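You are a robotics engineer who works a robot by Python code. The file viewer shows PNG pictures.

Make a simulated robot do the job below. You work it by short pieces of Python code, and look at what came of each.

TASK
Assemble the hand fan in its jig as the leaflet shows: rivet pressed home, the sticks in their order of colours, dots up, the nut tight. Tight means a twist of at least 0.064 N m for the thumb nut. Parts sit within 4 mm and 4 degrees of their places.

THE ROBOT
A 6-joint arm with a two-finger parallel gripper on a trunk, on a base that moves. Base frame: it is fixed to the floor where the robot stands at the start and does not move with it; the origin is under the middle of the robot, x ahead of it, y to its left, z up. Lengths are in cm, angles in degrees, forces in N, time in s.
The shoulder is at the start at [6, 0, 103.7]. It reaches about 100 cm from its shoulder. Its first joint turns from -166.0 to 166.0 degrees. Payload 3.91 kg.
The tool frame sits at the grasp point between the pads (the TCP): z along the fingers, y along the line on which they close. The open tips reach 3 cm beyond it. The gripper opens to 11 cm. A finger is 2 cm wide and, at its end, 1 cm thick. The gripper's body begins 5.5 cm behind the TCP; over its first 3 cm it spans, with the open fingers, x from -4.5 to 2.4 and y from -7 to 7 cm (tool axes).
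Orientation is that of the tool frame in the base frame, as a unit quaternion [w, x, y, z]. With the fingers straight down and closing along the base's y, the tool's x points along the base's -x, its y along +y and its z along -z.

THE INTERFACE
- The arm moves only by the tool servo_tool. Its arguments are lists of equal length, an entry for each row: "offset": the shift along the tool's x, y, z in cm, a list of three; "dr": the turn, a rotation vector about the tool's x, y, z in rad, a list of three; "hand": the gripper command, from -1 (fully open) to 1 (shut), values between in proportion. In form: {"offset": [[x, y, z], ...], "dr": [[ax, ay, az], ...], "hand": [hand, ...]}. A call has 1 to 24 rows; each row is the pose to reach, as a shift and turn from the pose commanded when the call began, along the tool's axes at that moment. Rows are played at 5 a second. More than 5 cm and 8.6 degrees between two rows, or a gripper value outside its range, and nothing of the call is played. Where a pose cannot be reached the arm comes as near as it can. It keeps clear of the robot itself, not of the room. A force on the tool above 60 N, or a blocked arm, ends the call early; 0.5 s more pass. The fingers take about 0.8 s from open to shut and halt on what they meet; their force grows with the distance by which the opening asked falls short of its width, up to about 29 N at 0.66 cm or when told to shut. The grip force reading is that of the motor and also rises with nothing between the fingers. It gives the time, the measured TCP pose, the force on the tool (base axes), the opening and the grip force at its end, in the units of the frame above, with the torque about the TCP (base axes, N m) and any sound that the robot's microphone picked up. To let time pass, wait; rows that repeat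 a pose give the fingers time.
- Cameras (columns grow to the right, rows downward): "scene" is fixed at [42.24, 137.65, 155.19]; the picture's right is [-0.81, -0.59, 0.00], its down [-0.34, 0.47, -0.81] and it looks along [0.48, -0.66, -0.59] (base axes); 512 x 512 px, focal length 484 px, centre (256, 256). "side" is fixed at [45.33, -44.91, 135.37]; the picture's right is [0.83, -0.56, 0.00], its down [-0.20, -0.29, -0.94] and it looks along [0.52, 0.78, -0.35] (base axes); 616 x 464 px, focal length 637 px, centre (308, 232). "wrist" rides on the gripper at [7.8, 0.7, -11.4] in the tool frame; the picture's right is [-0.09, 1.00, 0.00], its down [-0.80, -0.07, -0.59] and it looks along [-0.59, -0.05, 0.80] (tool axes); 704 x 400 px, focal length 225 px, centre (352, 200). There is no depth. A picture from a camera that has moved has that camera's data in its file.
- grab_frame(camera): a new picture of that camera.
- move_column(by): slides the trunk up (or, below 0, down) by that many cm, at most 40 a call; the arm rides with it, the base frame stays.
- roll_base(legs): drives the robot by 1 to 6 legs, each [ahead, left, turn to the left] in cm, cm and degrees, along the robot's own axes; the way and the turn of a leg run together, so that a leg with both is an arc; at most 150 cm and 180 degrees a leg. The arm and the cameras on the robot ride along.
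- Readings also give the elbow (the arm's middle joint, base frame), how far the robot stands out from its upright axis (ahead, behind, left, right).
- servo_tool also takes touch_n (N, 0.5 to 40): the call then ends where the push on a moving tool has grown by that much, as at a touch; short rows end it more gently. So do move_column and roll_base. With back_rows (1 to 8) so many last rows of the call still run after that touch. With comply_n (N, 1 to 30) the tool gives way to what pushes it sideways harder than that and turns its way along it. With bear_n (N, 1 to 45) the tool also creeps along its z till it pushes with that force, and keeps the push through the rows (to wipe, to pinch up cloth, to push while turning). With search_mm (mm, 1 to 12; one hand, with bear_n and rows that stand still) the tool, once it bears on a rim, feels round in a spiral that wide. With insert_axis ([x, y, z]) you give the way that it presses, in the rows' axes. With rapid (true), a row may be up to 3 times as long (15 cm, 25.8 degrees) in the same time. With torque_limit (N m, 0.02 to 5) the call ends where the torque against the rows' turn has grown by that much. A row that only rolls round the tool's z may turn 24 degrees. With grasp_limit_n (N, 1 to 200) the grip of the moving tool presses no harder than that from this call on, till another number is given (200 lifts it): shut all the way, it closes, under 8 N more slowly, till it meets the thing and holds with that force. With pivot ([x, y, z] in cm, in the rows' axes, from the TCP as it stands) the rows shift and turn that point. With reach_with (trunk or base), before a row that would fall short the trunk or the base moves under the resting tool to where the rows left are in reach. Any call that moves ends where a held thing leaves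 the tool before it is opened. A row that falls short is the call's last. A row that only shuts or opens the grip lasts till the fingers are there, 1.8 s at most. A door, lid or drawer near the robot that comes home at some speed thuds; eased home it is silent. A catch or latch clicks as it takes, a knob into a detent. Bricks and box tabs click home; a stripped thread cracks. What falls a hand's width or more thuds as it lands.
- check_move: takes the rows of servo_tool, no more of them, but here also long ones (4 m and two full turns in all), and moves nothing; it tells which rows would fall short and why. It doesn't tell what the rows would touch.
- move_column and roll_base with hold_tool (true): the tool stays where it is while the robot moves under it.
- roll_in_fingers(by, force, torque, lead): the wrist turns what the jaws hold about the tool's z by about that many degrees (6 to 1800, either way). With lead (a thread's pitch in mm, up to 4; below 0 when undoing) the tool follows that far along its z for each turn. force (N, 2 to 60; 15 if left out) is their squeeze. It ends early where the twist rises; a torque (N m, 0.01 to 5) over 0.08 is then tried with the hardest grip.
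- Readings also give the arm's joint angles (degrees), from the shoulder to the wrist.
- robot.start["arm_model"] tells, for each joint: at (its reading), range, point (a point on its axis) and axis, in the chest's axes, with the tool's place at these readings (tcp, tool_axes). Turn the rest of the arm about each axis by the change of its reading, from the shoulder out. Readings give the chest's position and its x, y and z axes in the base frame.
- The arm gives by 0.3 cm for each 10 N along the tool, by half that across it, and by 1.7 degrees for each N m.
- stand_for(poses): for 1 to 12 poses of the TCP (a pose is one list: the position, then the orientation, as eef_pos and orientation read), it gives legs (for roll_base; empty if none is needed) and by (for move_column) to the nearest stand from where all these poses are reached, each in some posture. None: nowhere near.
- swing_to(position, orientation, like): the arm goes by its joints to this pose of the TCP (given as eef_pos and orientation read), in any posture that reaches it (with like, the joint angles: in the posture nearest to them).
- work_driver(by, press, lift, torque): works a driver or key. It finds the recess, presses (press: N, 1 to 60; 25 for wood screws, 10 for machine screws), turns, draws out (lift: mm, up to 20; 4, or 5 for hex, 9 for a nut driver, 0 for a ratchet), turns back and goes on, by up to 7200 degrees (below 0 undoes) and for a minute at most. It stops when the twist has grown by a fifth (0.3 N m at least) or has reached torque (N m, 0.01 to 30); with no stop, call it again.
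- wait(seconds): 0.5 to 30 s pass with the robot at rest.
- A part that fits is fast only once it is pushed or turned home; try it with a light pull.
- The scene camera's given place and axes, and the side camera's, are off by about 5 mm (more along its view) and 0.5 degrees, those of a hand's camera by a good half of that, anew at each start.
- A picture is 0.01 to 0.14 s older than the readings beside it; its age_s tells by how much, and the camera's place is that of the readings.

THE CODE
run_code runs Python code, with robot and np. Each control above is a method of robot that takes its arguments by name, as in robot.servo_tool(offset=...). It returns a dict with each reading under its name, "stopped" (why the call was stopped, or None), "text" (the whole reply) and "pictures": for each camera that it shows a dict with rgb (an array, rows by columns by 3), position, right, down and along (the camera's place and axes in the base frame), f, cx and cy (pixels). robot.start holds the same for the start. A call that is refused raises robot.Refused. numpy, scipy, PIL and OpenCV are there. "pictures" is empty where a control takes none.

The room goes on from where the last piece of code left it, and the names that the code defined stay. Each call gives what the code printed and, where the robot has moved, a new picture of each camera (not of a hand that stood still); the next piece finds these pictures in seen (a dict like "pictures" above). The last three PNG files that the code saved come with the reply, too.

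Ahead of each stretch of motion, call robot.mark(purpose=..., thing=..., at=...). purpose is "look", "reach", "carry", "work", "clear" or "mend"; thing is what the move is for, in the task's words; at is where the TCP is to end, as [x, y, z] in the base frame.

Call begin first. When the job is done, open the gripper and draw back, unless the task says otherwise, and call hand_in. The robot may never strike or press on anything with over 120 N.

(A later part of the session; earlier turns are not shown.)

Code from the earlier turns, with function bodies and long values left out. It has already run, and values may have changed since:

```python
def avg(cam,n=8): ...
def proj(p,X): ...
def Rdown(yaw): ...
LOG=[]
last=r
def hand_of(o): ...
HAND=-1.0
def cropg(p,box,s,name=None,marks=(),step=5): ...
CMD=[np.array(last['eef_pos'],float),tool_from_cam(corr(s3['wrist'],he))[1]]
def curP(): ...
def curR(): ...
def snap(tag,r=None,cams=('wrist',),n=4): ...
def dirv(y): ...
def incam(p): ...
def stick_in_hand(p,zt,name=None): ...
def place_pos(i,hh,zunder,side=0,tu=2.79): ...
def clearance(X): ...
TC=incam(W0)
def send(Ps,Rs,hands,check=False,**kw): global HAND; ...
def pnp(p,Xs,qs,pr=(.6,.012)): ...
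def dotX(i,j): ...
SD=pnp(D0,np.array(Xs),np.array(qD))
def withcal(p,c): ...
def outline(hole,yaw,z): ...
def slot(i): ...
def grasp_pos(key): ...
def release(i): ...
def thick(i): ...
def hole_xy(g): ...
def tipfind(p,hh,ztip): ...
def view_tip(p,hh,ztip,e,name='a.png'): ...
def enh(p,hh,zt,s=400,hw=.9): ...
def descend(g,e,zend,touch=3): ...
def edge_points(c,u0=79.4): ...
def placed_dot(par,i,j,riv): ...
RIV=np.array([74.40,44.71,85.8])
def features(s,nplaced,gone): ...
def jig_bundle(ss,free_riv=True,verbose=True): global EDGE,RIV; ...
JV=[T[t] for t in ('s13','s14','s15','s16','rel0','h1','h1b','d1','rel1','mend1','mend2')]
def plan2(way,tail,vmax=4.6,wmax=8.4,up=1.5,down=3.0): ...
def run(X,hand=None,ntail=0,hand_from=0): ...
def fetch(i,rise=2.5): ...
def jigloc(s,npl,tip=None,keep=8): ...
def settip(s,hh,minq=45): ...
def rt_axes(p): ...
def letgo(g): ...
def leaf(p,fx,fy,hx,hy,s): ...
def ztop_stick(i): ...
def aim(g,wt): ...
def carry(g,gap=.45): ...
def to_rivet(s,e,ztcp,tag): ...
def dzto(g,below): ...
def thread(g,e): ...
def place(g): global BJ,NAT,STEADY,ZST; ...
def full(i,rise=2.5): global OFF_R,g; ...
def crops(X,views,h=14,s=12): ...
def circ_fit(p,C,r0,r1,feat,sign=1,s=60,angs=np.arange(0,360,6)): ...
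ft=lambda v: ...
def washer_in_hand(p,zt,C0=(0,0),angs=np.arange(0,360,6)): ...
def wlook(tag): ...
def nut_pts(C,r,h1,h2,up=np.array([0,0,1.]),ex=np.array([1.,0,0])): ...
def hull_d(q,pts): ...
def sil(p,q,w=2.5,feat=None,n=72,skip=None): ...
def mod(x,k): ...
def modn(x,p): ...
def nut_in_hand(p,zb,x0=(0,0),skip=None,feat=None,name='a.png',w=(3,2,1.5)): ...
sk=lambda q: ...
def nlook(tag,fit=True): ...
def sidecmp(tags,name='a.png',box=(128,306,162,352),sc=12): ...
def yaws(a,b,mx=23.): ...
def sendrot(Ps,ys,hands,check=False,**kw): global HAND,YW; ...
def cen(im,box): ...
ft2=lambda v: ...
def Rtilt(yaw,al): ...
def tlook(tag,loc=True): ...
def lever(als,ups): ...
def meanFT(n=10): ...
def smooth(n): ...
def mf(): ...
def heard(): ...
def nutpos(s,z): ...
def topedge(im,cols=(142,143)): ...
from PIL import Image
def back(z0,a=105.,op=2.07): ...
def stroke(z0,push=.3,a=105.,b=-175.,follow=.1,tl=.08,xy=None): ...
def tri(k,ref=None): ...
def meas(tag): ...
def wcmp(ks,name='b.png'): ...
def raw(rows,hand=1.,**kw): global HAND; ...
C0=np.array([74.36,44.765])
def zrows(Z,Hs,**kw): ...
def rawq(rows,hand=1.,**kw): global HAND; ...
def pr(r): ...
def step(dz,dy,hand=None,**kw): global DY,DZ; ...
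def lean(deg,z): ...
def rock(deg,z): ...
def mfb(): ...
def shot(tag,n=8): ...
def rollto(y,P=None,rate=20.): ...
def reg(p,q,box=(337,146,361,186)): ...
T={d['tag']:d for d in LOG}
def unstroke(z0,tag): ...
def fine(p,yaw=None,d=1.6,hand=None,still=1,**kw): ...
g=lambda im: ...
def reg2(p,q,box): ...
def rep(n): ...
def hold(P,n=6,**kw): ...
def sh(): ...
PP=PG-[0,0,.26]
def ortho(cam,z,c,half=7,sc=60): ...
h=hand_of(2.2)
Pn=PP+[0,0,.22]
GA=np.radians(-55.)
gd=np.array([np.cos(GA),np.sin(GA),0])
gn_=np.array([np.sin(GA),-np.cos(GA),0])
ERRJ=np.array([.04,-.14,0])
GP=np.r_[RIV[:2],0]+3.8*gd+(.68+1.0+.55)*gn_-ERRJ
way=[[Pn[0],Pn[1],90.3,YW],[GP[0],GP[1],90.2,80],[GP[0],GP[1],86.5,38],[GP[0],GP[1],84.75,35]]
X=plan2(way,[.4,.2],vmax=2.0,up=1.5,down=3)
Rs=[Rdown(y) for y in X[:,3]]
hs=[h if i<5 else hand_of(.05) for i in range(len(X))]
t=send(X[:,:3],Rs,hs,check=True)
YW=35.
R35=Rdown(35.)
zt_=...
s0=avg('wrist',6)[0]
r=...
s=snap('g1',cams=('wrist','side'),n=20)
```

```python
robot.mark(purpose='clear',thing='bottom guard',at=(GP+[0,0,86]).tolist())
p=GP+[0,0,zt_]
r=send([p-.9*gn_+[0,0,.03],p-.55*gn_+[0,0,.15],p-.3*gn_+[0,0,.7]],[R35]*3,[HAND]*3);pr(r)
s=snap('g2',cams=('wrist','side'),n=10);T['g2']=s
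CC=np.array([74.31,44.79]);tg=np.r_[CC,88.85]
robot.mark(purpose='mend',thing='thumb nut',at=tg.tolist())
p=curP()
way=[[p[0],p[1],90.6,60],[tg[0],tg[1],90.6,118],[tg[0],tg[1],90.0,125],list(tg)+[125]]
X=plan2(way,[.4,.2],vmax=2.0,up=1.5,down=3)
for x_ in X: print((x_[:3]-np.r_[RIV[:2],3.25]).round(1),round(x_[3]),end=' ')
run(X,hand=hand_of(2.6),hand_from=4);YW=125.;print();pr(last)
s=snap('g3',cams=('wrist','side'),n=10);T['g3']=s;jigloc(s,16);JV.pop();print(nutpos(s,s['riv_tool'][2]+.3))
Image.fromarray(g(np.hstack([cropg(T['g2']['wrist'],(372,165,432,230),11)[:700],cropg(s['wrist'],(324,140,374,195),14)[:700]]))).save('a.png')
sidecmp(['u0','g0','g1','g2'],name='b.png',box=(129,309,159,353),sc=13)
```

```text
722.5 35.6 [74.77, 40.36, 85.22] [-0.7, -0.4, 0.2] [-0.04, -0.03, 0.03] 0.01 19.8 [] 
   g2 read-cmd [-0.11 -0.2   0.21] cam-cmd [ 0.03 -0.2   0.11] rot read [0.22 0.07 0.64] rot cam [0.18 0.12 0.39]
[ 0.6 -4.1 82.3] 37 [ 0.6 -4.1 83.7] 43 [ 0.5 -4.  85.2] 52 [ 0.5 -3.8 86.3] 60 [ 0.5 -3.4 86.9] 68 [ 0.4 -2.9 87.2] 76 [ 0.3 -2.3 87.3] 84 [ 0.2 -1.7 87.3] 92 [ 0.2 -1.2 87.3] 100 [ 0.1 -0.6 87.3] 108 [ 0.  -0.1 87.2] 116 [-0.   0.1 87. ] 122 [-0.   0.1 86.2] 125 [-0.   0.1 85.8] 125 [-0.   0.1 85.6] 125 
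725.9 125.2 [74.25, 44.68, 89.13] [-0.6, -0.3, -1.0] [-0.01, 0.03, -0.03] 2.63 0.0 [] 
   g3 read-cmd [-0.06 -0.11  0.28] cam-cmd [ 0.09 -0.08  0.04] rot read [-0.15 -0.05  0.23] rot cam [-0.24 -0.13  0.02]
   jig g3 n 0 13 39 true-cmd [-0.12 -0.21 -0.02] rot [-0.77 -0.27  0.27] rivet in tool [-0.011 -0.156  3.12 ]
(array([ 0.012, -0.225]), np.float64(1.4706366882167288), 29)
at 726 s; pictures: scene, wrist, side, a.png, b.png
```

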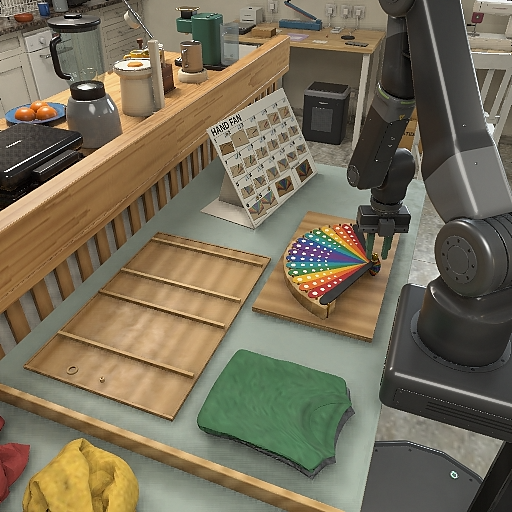

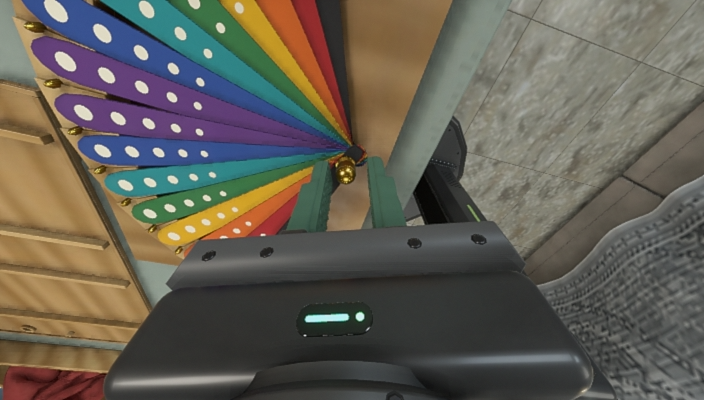

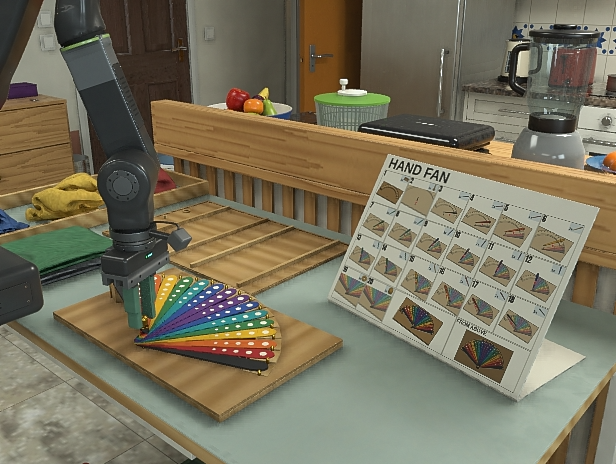

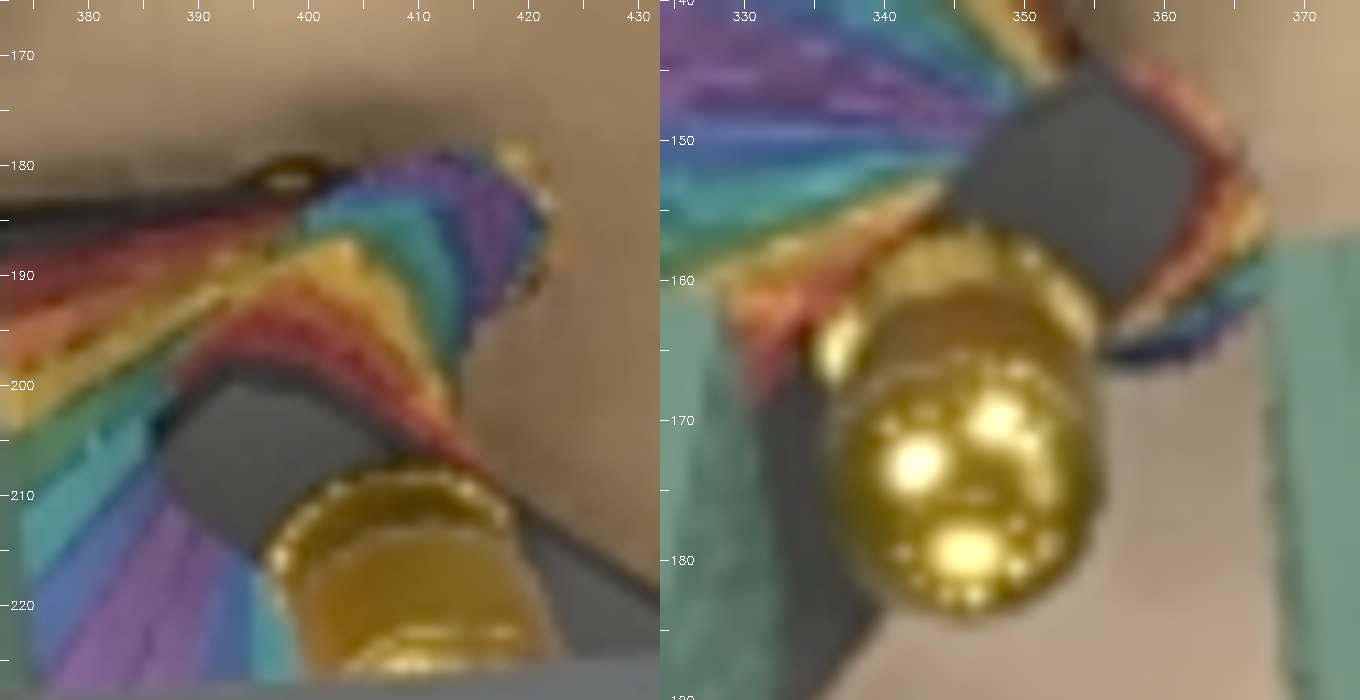

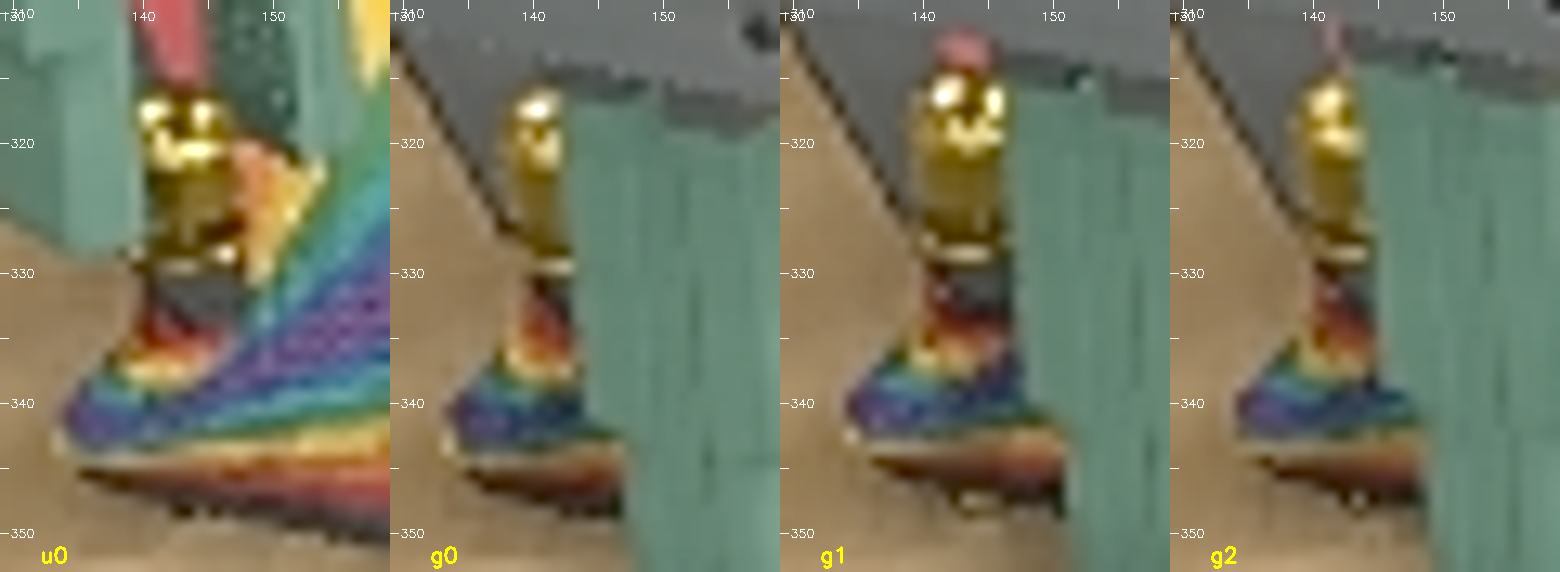

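```python
R125=Rdown(125.);p=curP()+R125@[-.03,.03,0]
r=send([p,p,p-[0,0,.22],p-[0,0,.22],p],[R125]*5,[1]*5);pr(r)
h=hand_of(2.3)
r=send([p,p],[R125]*2,[h,h]);pr(r)
s=snap('g4',cams=('wrist','side'),n=10);T['g4']=s;jigloc(s,16);JV.pop();print(nutpos(s,s['riv_tool'][2]+.3))
ERRC=np.array([RIV[0]-74.31,RIV[1]-44.80,-.08])
def rolled(rho,zA,s0,yaw=83.,side=1):
    """finger A comes from the east (side=1); s runs from A to B"""
    R0=Rdown(yaw);sd=side*R0[:,1];dz=np.array([0,0,-1.]);c,sn=np.cos(np.radians(rho)),np.sin(np.radians(rho))
    zt=dz*c+sd*sn;yt=side*(sd*c-dz*sn);Rr=np.stack([R0[:,0],yt,zt],1)
    tipc=np.r_[RIV[:2],zA+.81*sn]+sd*s0
    return tipc-3.19*zt-ERRC,Rr
W=[(p+[0,0,.05],Rdown(117.)),(p+[0,0,.05],Rdown(109.)),(p+[0,0,.05],Rdown(101.)),rolled(2,85.6,.03,94.),rolled(5,85.5,.06,88.),rolled(8,85.3,.12,83.),rolled(9,85.0,.16),rolled(9,84.75,.18),rolled(9,84.58,.18),rolled(9,84.58,.18),rolled(9,84.58,.18),rolled(9,84.58,.18)]
print(np.linalg.det(W[-1][1]),W[-1][0])
t=send([w[0] for w in W],[w[1] for w in W],[h]*len(W),check=True);print(t);assert t.startswith('every')
robot.mark(purpose='mend',thing='rivet',at=W[-1][0].tolist())
r=send([w[0] for w in W],[w[1] for w in W],[h]*len(W));pr(r);print(mfb());YW=83.
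s=snap('g5',cams=('wrist','side'),n=10);T['g5']=s
Image.fromarray(g(np.hstack([cropg(s['wrist'],(319,140,379,200),13),cropg(s['side'],(119,300,171,352),15)]))).save('a.png')
```

```text
727.5 125.2 [74.24, 44.72, 89.15] [0.3, 1.1, 3.2] [0.01, 0.0, -0.01] 1.35 29.3 [] 
728.5 125.2 [74.24, 44.71, 89.09] [-0.1, -0.6, 0.6] [-0.01, 0.02, 0.01] 2.29 0.1 [] 
   g4 read-cmd [-0.03 -0.09  0.24] cam-cmd [ 0.01 -0.01  0.04] rot read [-0.1   0.05  0.23] rot cam [-0.2  -0.02  0.1 ]
   jig g4 n 0 13 39 true-cmd [ 0.02 -0.22  0.06] rot [-0.56  0.09  0.18] rivet in tool [-0.057 -0.089  3.199]
(array([-0.139, -0.008]), np.float64(1.3677354997170177), 29)
1.0 [74.627 44.761 87.937]
every row is in reach
731.0 83.1 [74.58, 44.71, 88.02] [-0.3, 0.2, -0.9] [-0.01, 0.01, 0.0] 2.29 0.0 [] 
[ 0.1  -0.07 -0.13]
   g5 read-cmd [-0.05 -0.05  0.08] cam-cmd [ 0.15 -0.1  -0.06] rot read [-0.07 -0.22  0.09] rot cam [-0.04 -0.13 -0.2 ]
at 731 s; pictures: scene, wrist, side, a.png
```

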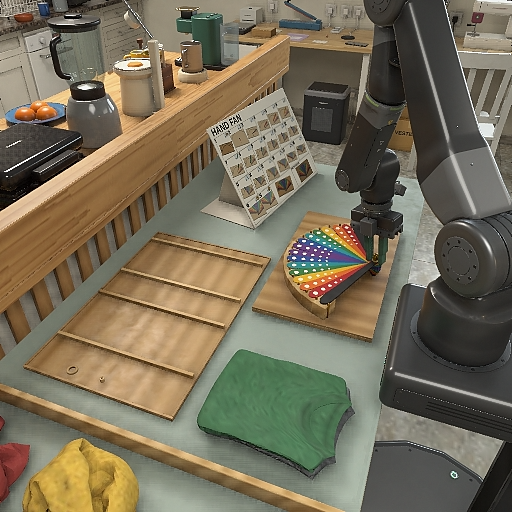

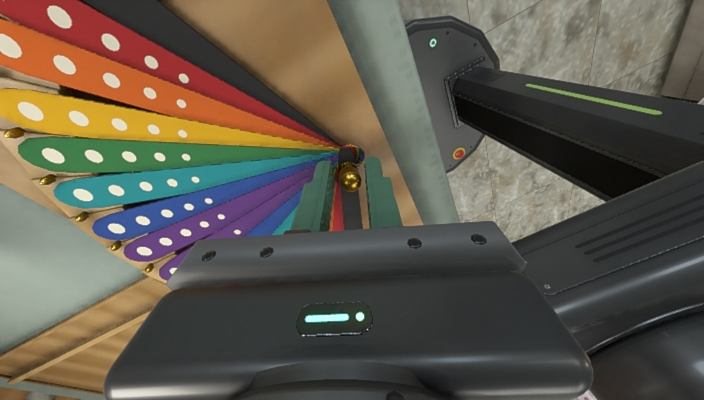

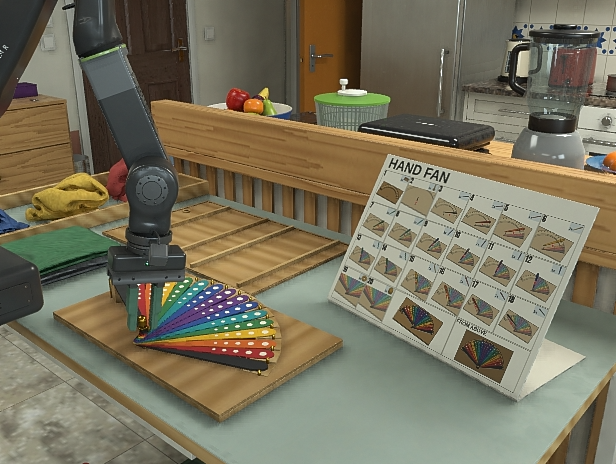

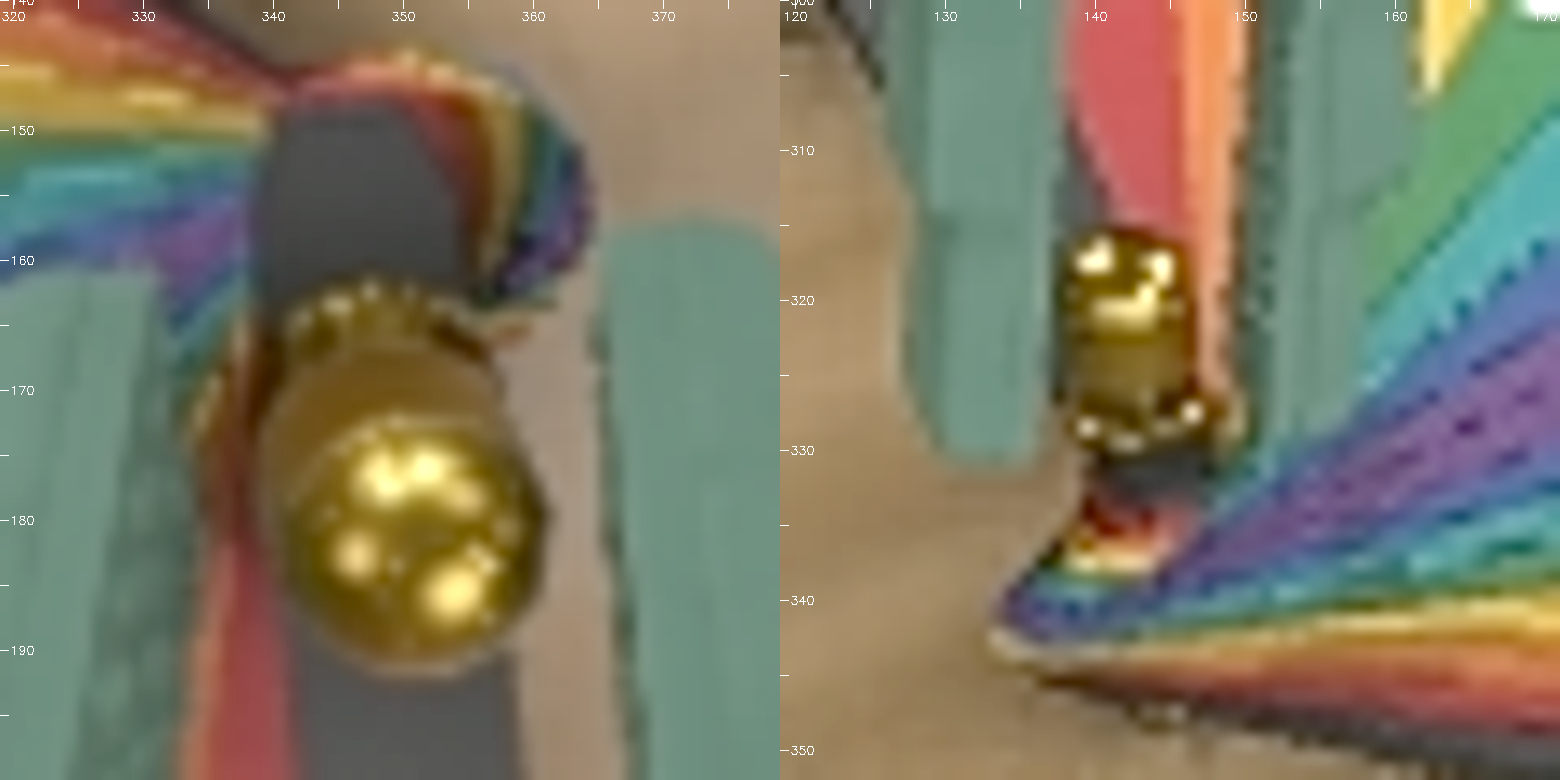

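```python
P,Rr=curP(),curR()
r=send([P]*4,[Rr]*4,[1]*4,grasp_limit_n=12);pr(r);print(mf().round(2))
s=snap('g6',cams=('wrist','side'),n=10);T['g6']=s
if not heard():
    r=send([P]*4,[Rr]*4,[1]*4,grasp_limit_n=22);pr(r);print(mf().round(2))
s=snap('g7',cams=('wrist','side'),n=10);T['g7']=s
Image.fromarray(g(np.hstack([cropg(T[k]['wrist'],(324,145,374,200),10) for k in ['g5','g6','g7']]))).save('a.png')
sidecmp(['u0','g5','g6','g7'],name='b.png',box=(129,309,159,353),sc=13)
```

```text
732.8 83.0 [74.63, 44.76, 88.01] [1.9, -0.4, 1.3] [-0.01, -0.14, -0.02] 1.51 10.1 [] 
[-0.01 -1.2  -0.89]
   g6 read-cmd [ 0.   -0.    0.07] cam-cmd [0.08 0.11 0.14] rot read [ 0.08 -0.39 -0.  ] rot cam [ 0.08 -0.4  -0.12]
733.9 83.2 [74.64, 44.64, 88.02] [3.3, -1.7, 1.6] [-0.06, -0.29, -0.04] 1.43 29.1 [] 
[ 0.14 -3.19 -1.17]
   g7 read-cmd [ 0.01 -0.12  0.08] cam-cmd [ 0.19 -0.13  0.01] rot read [-0.01 -0.63  0.17] rot cam [-0.09 -0.65  0.11]
at 734 s; pictures: scene, wrist, side, a.png, b.png
```

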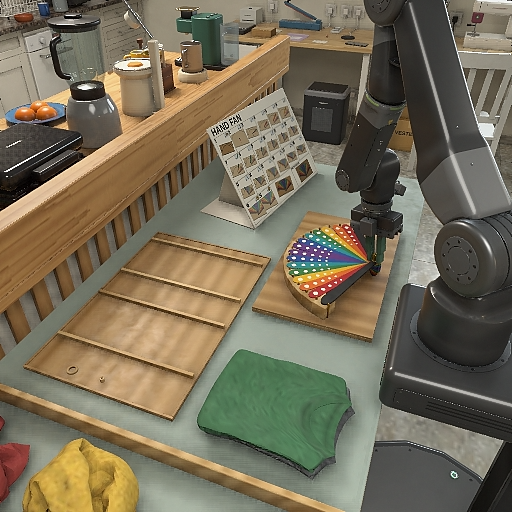

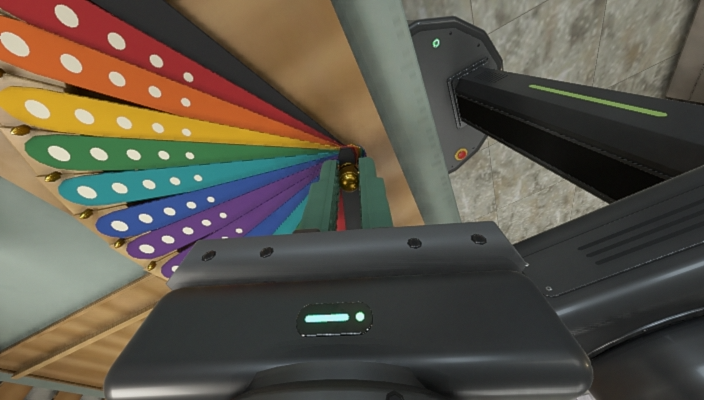

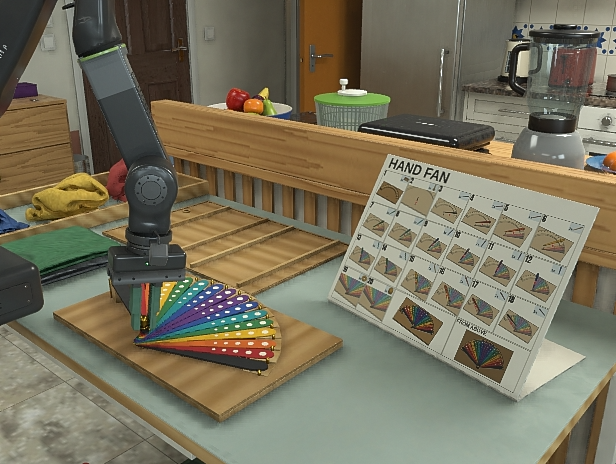

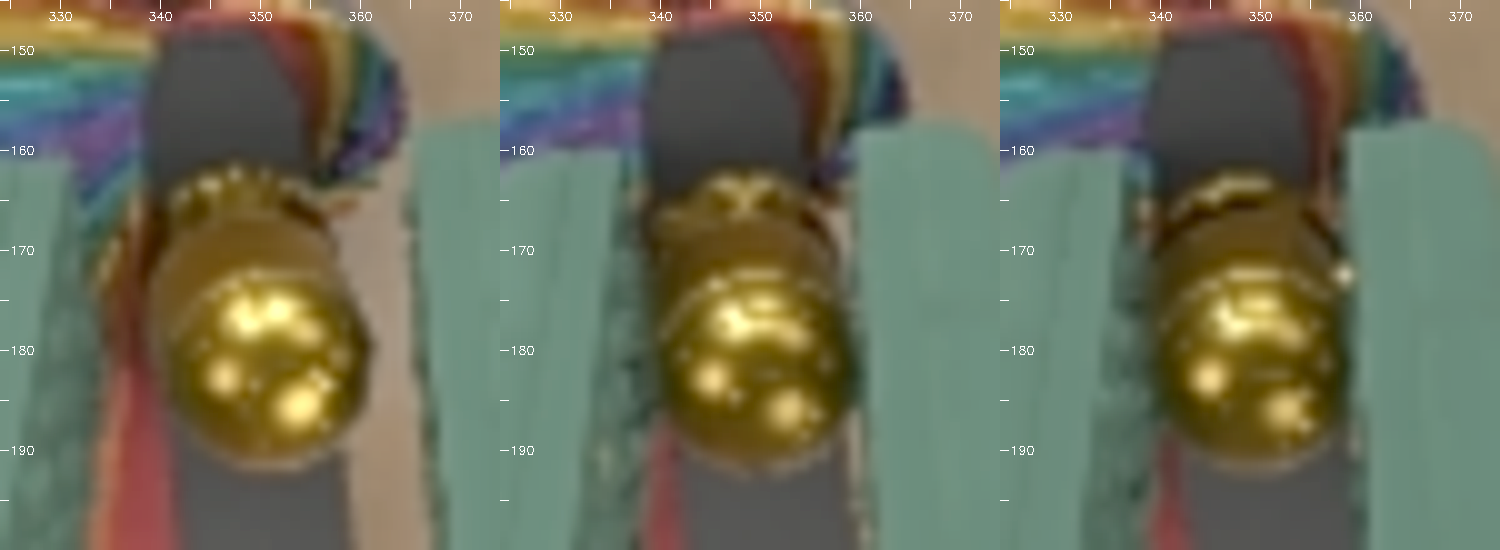

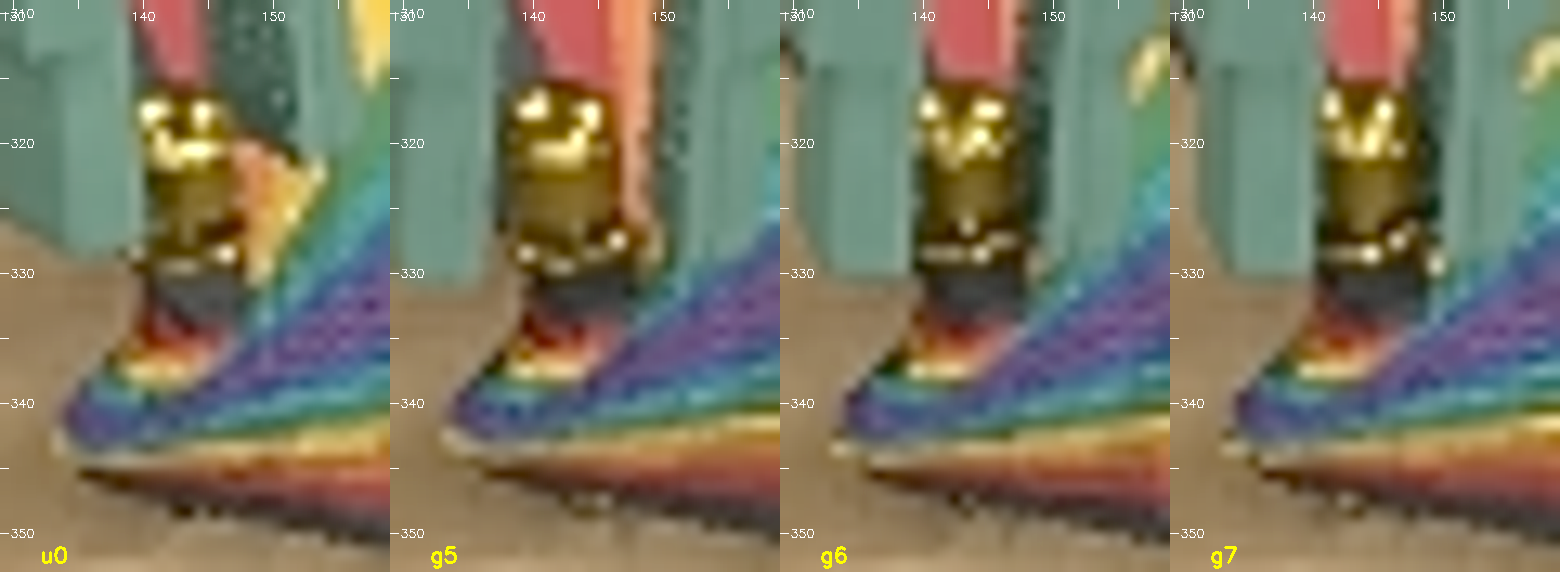

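```python
h=hand_of(2.35)
W=[(P,Rr),(P,Rr),rolled(12,84.66,.24),rolled(16,84.64,.31),rolled(19,84.58,.36),rolled(19,84.56,.36),rolled(19,84.56,.36),rolled(19,84.56,.36)]
t=send([w[0] for w in W],[w[1] for w in W],[h]*len(W),check=True);assert t.startswith('every'),t
r=send([w[0] for w in W],[w[1] for w in W],[h]*len(W));pr(r);print(mfb())
s=snap('g8',cams=('wrist','side'),n=10);T['g8']=s
P,Rr=curP(),curR();ks=['g8']
if np.linalg.norm(mfb())<2.5:
    for lim,k in ((13,'g9'),(200,'g10')):
        r=send([P]*4,[Rr]*4,[1]*4,grasp_limit_n=lim);pr(r);print(mf().round(2))
        T[k]=snap(k,cams=('wrist','side'),n=10);ks.append(k)
        if heard(): break
Image.fromarray(g(np.hstack([cropg(T[k]['wrist'],(324,145,374,200),10) for k in ks]))).save('a.png')
sidecmp(['u0']+ks,name='b.png',box=(129,309,159,353),sc=13)
```

```text
736.4 83.2 [74.85, 44.71, 88.19] [0.3, 1.1, -0.3] [-0.02, 0.0, 0.01] 2.4 0.0 [] 
[ 0.41 -0.13 -0.47]
   g8 read-cmd [-0.13 -0.01  0.27] cam-cmd [-0.07 -0.03  0.14] rot read [ 0.16 -0.1   0.15] rot cam [ 0.   -0.11  0.11]
742.2 83.0 [75.0, 44.71, 88.27] [4.1, -1.0, 1.2] [-0.01, -0.23, -0.03] 1.71 11.5 [] 
[ 0.02 -2.31 -2.17]
   g9 read-cmd [ 0.02 -0.01  0.35] cam-cmd [0.25 0.01 0.31] rot read [-0.21 -0.56  0.04] rot cam [-0.33 -0.57 -0.03]
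749.9 83.1 [75.14, 44.61, 88.26] [5.9, -0.7, 3.1] [-0.06, -0.42, -0.05] 1.58 29.0 [] 
[ 0.01 -3.85 -3.66]
   g10 read-cmd [ 0.16 -0.11  0.34] cam-cmd [ 0.24 -0.02  0.28] rot read [ 0.01 -1.14  0.08] rot cam [-0.07 -1.04 -0.14]
at 750 s; pictures: scene, wrist, side, a.png, b.png
```

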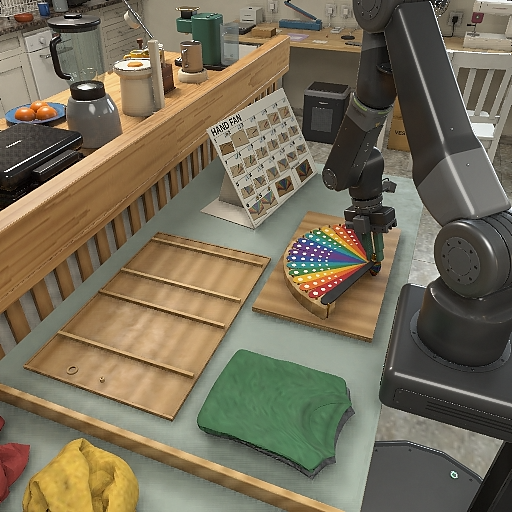

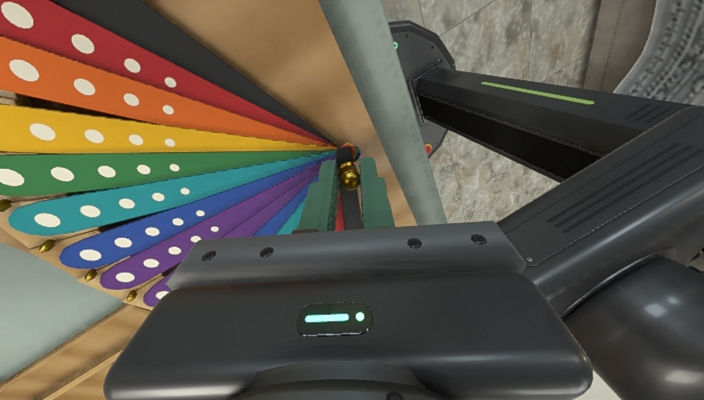

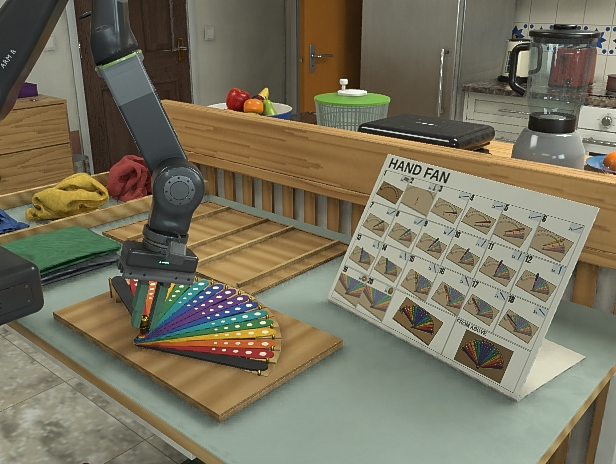

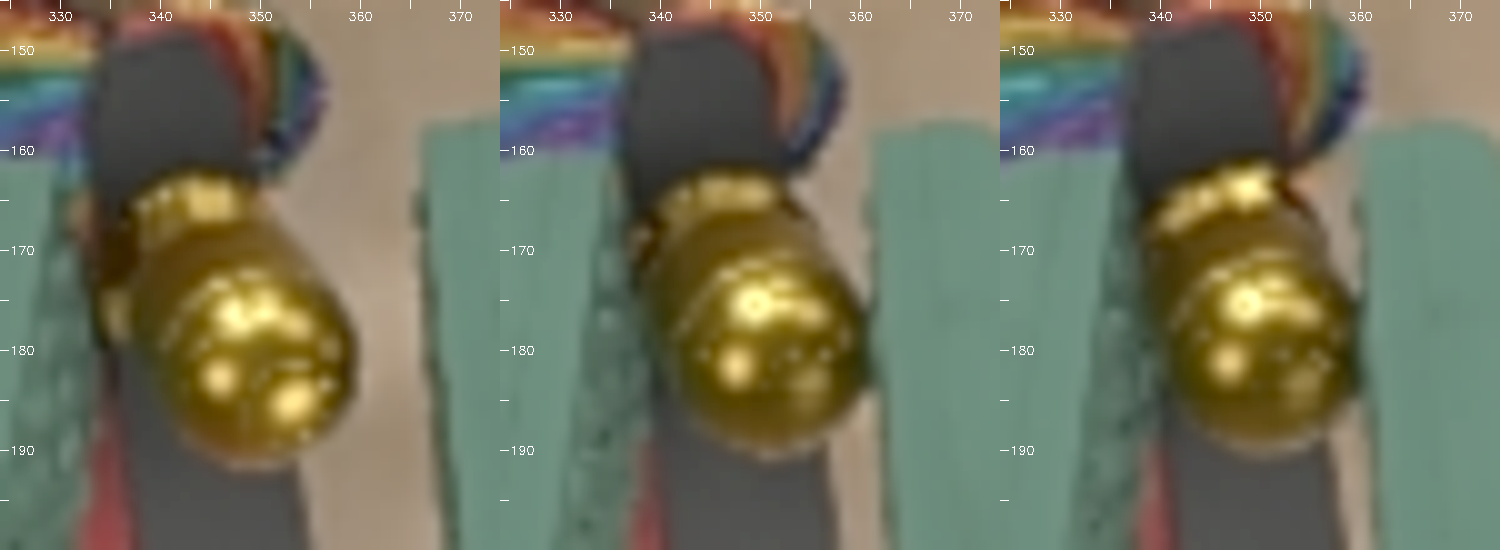

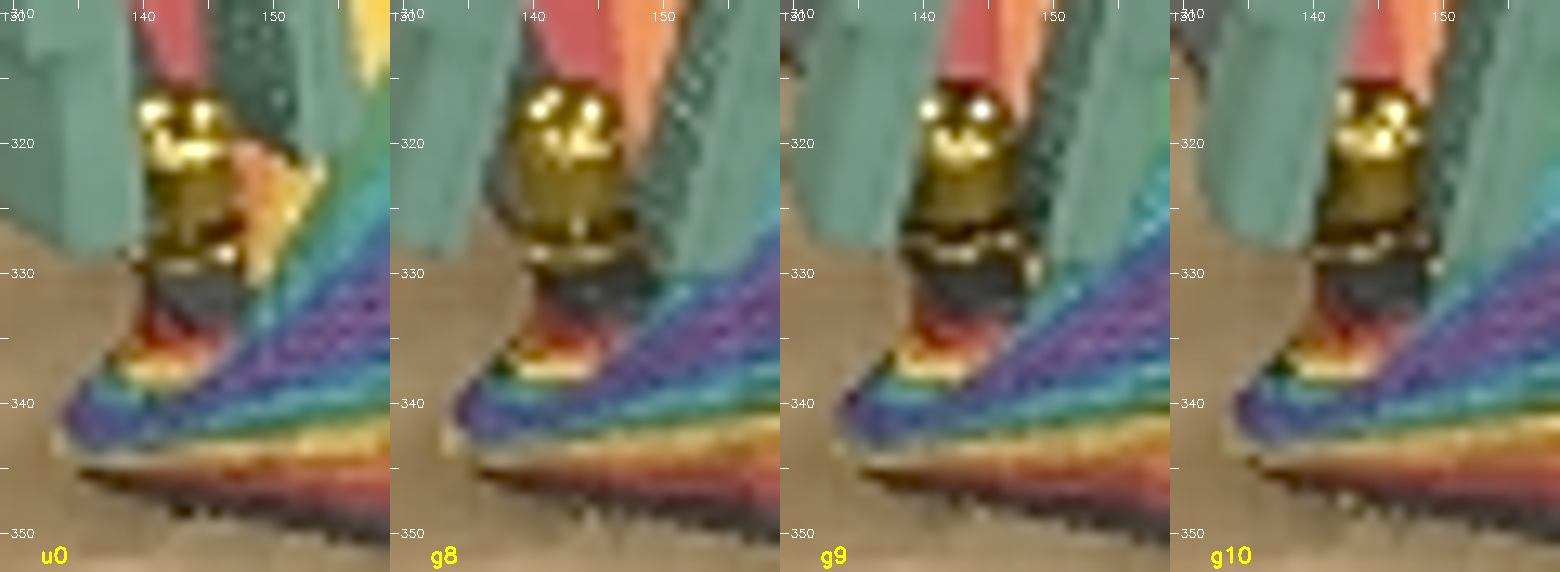

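```python
import inspect
print(CMD, YW, HAND, C0, CC)
print(last['text'])
from PIL import Image
for c in ['side','wrist']:
    r=robot.grab_frame(camera=c)
    Image.fromarray(r['pictures'][c]['rgb']).save(f'/tmp/{c}_now.png')
```

```text
[array([74.984, 44.717, 87.92 ]), array([[-0.122, -0.938, -0.323],
       [-0.993,  0.115,  0.04 ],
       [ 0.   ,  0.326, -0.946]])] 83.0 1.0 [74.36  44.765] [74.31 44.79]
time_s: 749.9
eef_pos: [75.14, 44.61, 88.26]
orientation: [-0.102, -0.655, 0.739, 0.117]
force: [5.9, -0.7, 3.1]
mean force: [4.8, -0.6, 2.21]
ft_torque: [-0.06, -0.42, -0.05]
opening: 1.58
grip_force: 29.0
joint angles: [43.4, 51.5, 0.0, 107.3, -10.0, 38.3, -102.3]
elbow: [75.99, 53.85, 142.91]
joints allow a turn about the tool's z of: [270.0, -70.0]
trunk travel left (down, up): [-53.7, 0.3]
robot x, y, heading: [43.26, 66.65, 15.5]
stands out: [40.2, 28.0, 28.0, 40.9]
chest position: [43.3, 66.72, 112.15]
chest axes: [[0.9641, 0.2654, -0.0011], [-0.2654, 0.9641, 0.0014], [0.0015, -0.001, 1.0]]
at 750 s; pictures: side_now.png, wrist_now.png
```

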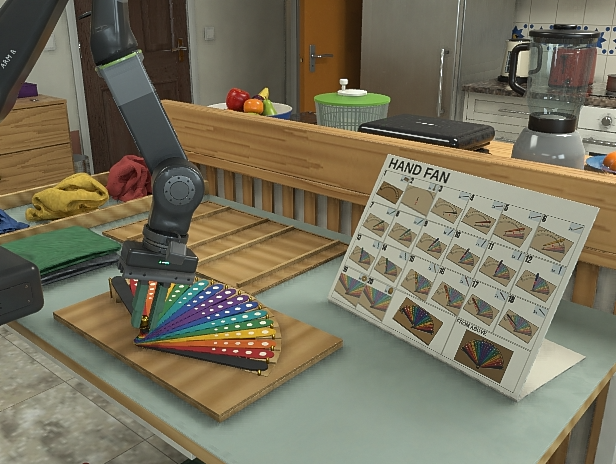

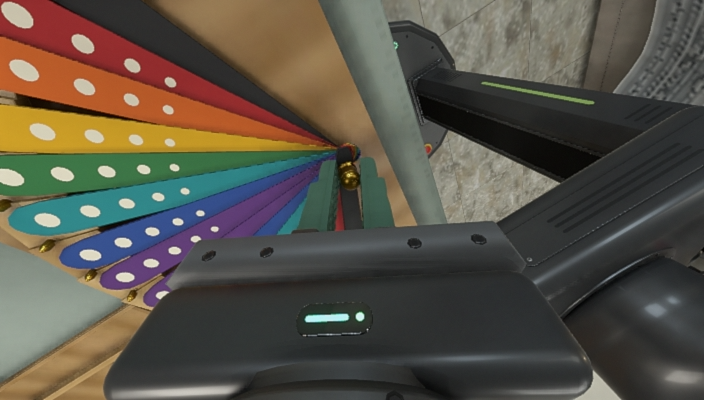

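```python
s=snap('g1x',cams=('wrist','side'),n=12)
a=g(cropg(s['side'],(120,290,180,360),12));b=g(cropg(s['wrist'],(315,130,385,200),12))
Image.fromarray(np.hstack([a,b])).save('a.png')
```

```text
   g1x read-cmd [ 0.16 -0.11  0.34] cam-cmd [ 0.24 -0.02  0.28] rot read [ 0.01 -1.14  0.08] rot cam [-0.07 -1.04 -0.14]
at 750 s; pictures: a.png
```

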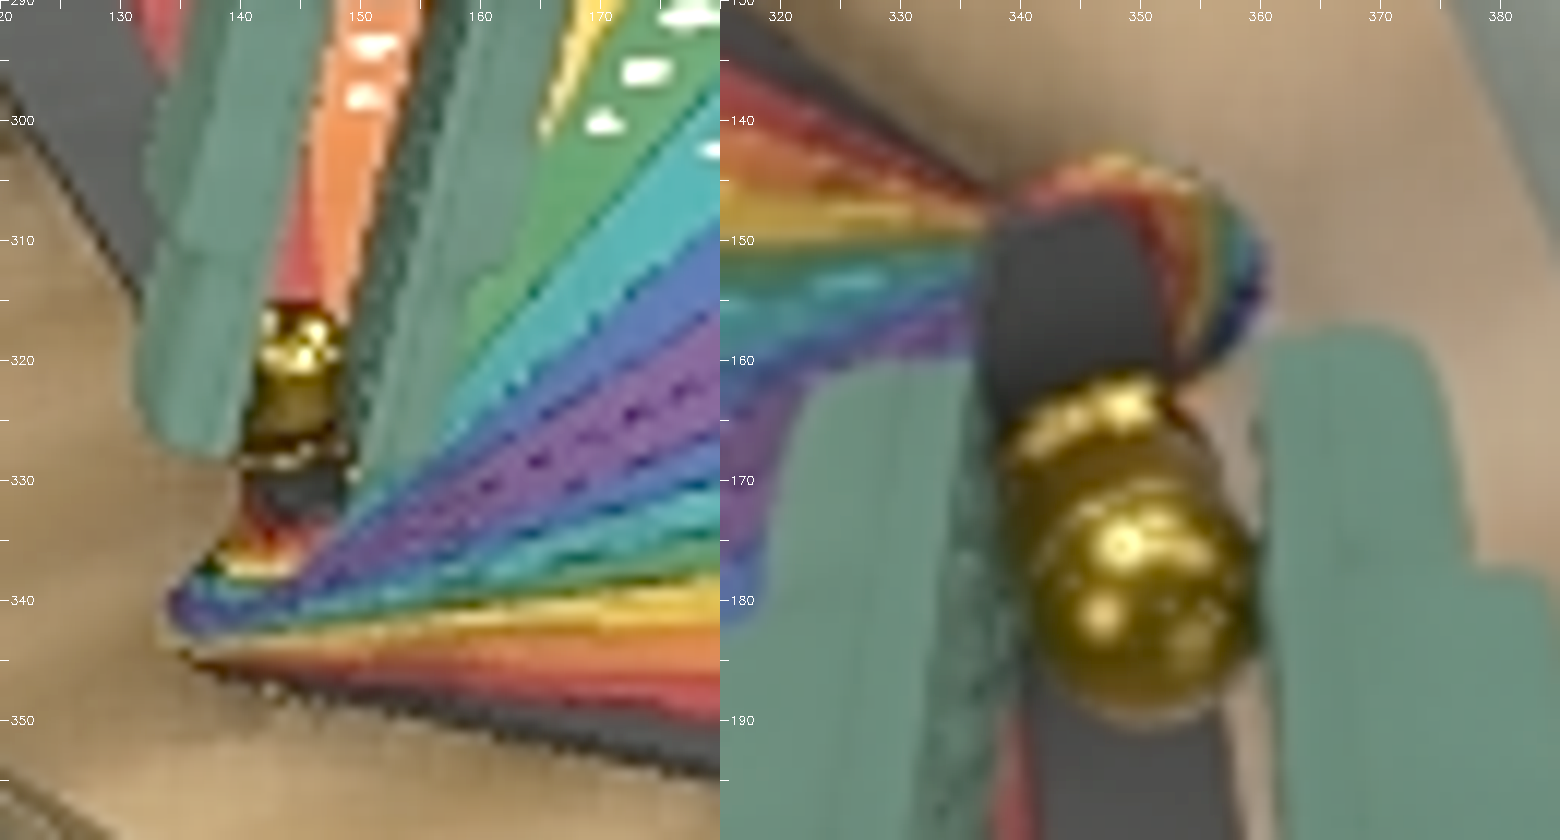

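```python
P0,R0_=curP(),curR()
robot.mark(purpose='mend',thing='rivet',at=(P0+[-.15,0,-.6]).round(2).tolist())
d=[(-.08,0,-.15),(-.15,0,-.3),(-.15,0,-.45),(-.15,0,-.6),(-.15,0,-.6),(-.15,0,-.6),(-.15,0,-.6)]
r=send([P0+np.array(x) for x in d],[R0_]*len(d),[1]*len(d));pr(r);print(mfb())
s=snap('g2x',cams=('wrist','side'),n=12)
T['g1x']=LOG[-2];T['g2x']=s
a=g(cropg(T['g1x']['side'],(125,300,165,350),14));b=g(cropg(s['side'],(125,300,165,350),14));c=g(cropg(s['wrist'],(330,140,370,190),14))
Image.fromarray(np.hstack([a,b,c])).save('a.png')
```

```text
751.8 83.4 [75.09, 44.55, 88.0] [9.3, -0.4, 12.2] [-0.04, -0.59, -0.1] 1.59 29.1 [] 
[ 6.81 -0.5  13.61]
   g2x read-cmd [ 0.26 -0.17  0.68] cam-cmd [ 0.5  -0.13  0.6 ] rot read [-0.27 -1.14  0.38] rot cam [-0.43 -1.27  0.27]
at 757 s; pictures: scene, wrist, side, a.png
```

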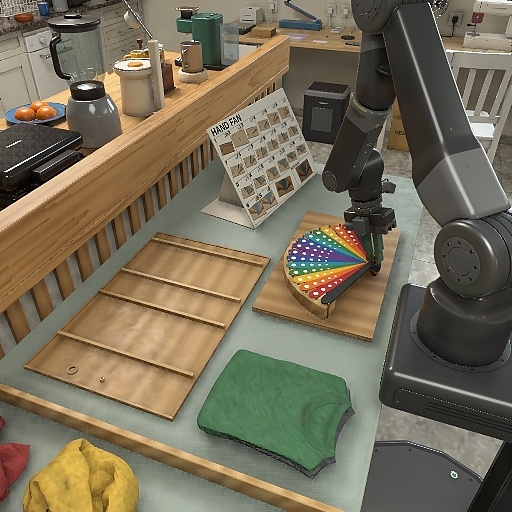

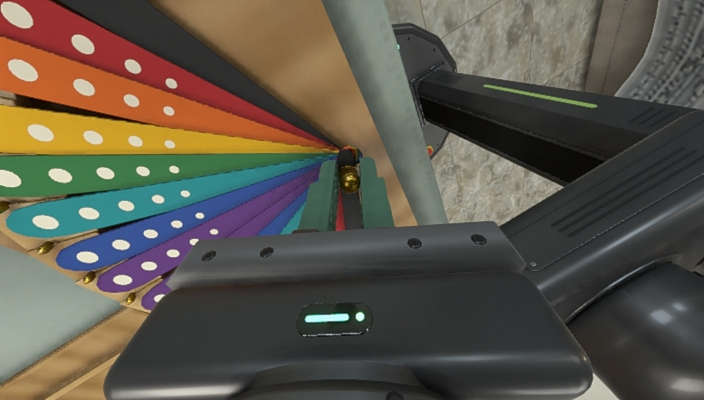

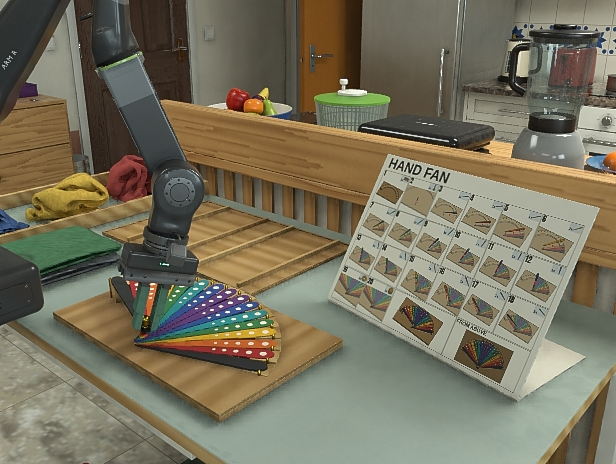

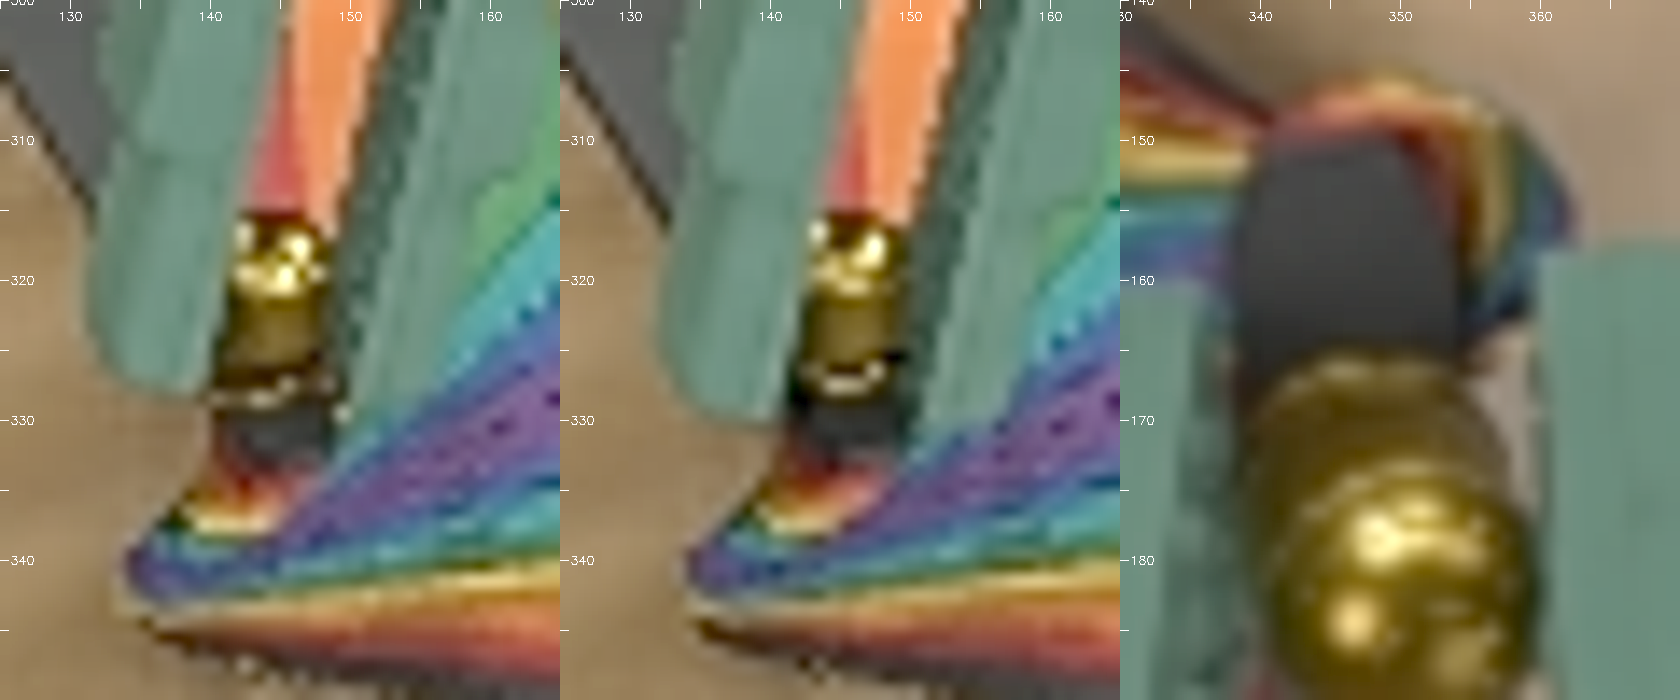

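```python
robot.mark(purpose='mend',thing='rivet',at=(P0+[-.5,0,-.7]).round(2).tolist())
d=[(-.25,0,-.62),(-.35,0,-.65),(-.43,0,-.68),(-.5,0,-.7),(-.5,0,-.7),(-.5,0,-.7),(-.5,0,-.7)]
r=send([P0+np.array(x) for x in d],[R0_]*len(d),[1]*len(d));pr(r);print(mfb())
s=snap('g3x',cams=('wrist','side'),n=12);T['g3x']=s;jigloc(s,16);JV.pop()
a=g(cropg(T['q13']['side'],(125,300,165,350),14));b=g(cropg(s['side'],(125,300,165,350),14,marks=proj(SD,[RIV,RIV+[0,0,1.1]])));c=g(cropg(s['wrist'],(330,145,370,195),14,marks=[proj(TC,s['riv_tool'])]))
Image.fromarray(np.hstack([a,b,c])).save('a.png')
```

```text
758.9 83.2 [75.06, 44.6, 87.8] [10.3, -0.7, 9.5] [-0.11, -0.71, -0.16] 1.61 28.7 [] 
[11.19 -0.22 12.67]
   g3x read-cmd [ 0.58 -0.12  0.58] cam-cmd [ 0.54 -0.12  0.61] rot read [-0.25 -1.54  0.2 ] rot cam [-0.38 -1.34  0.15]
   jig g3x n 0 21 29 true-cmd [ 0.49 -0.38  0.47] rot [-0.4  -1.34  0.27] rivet in tool [-0.235  0.053  2.097]
at 764 s; pictures: scene, wrist, side, a.png
```

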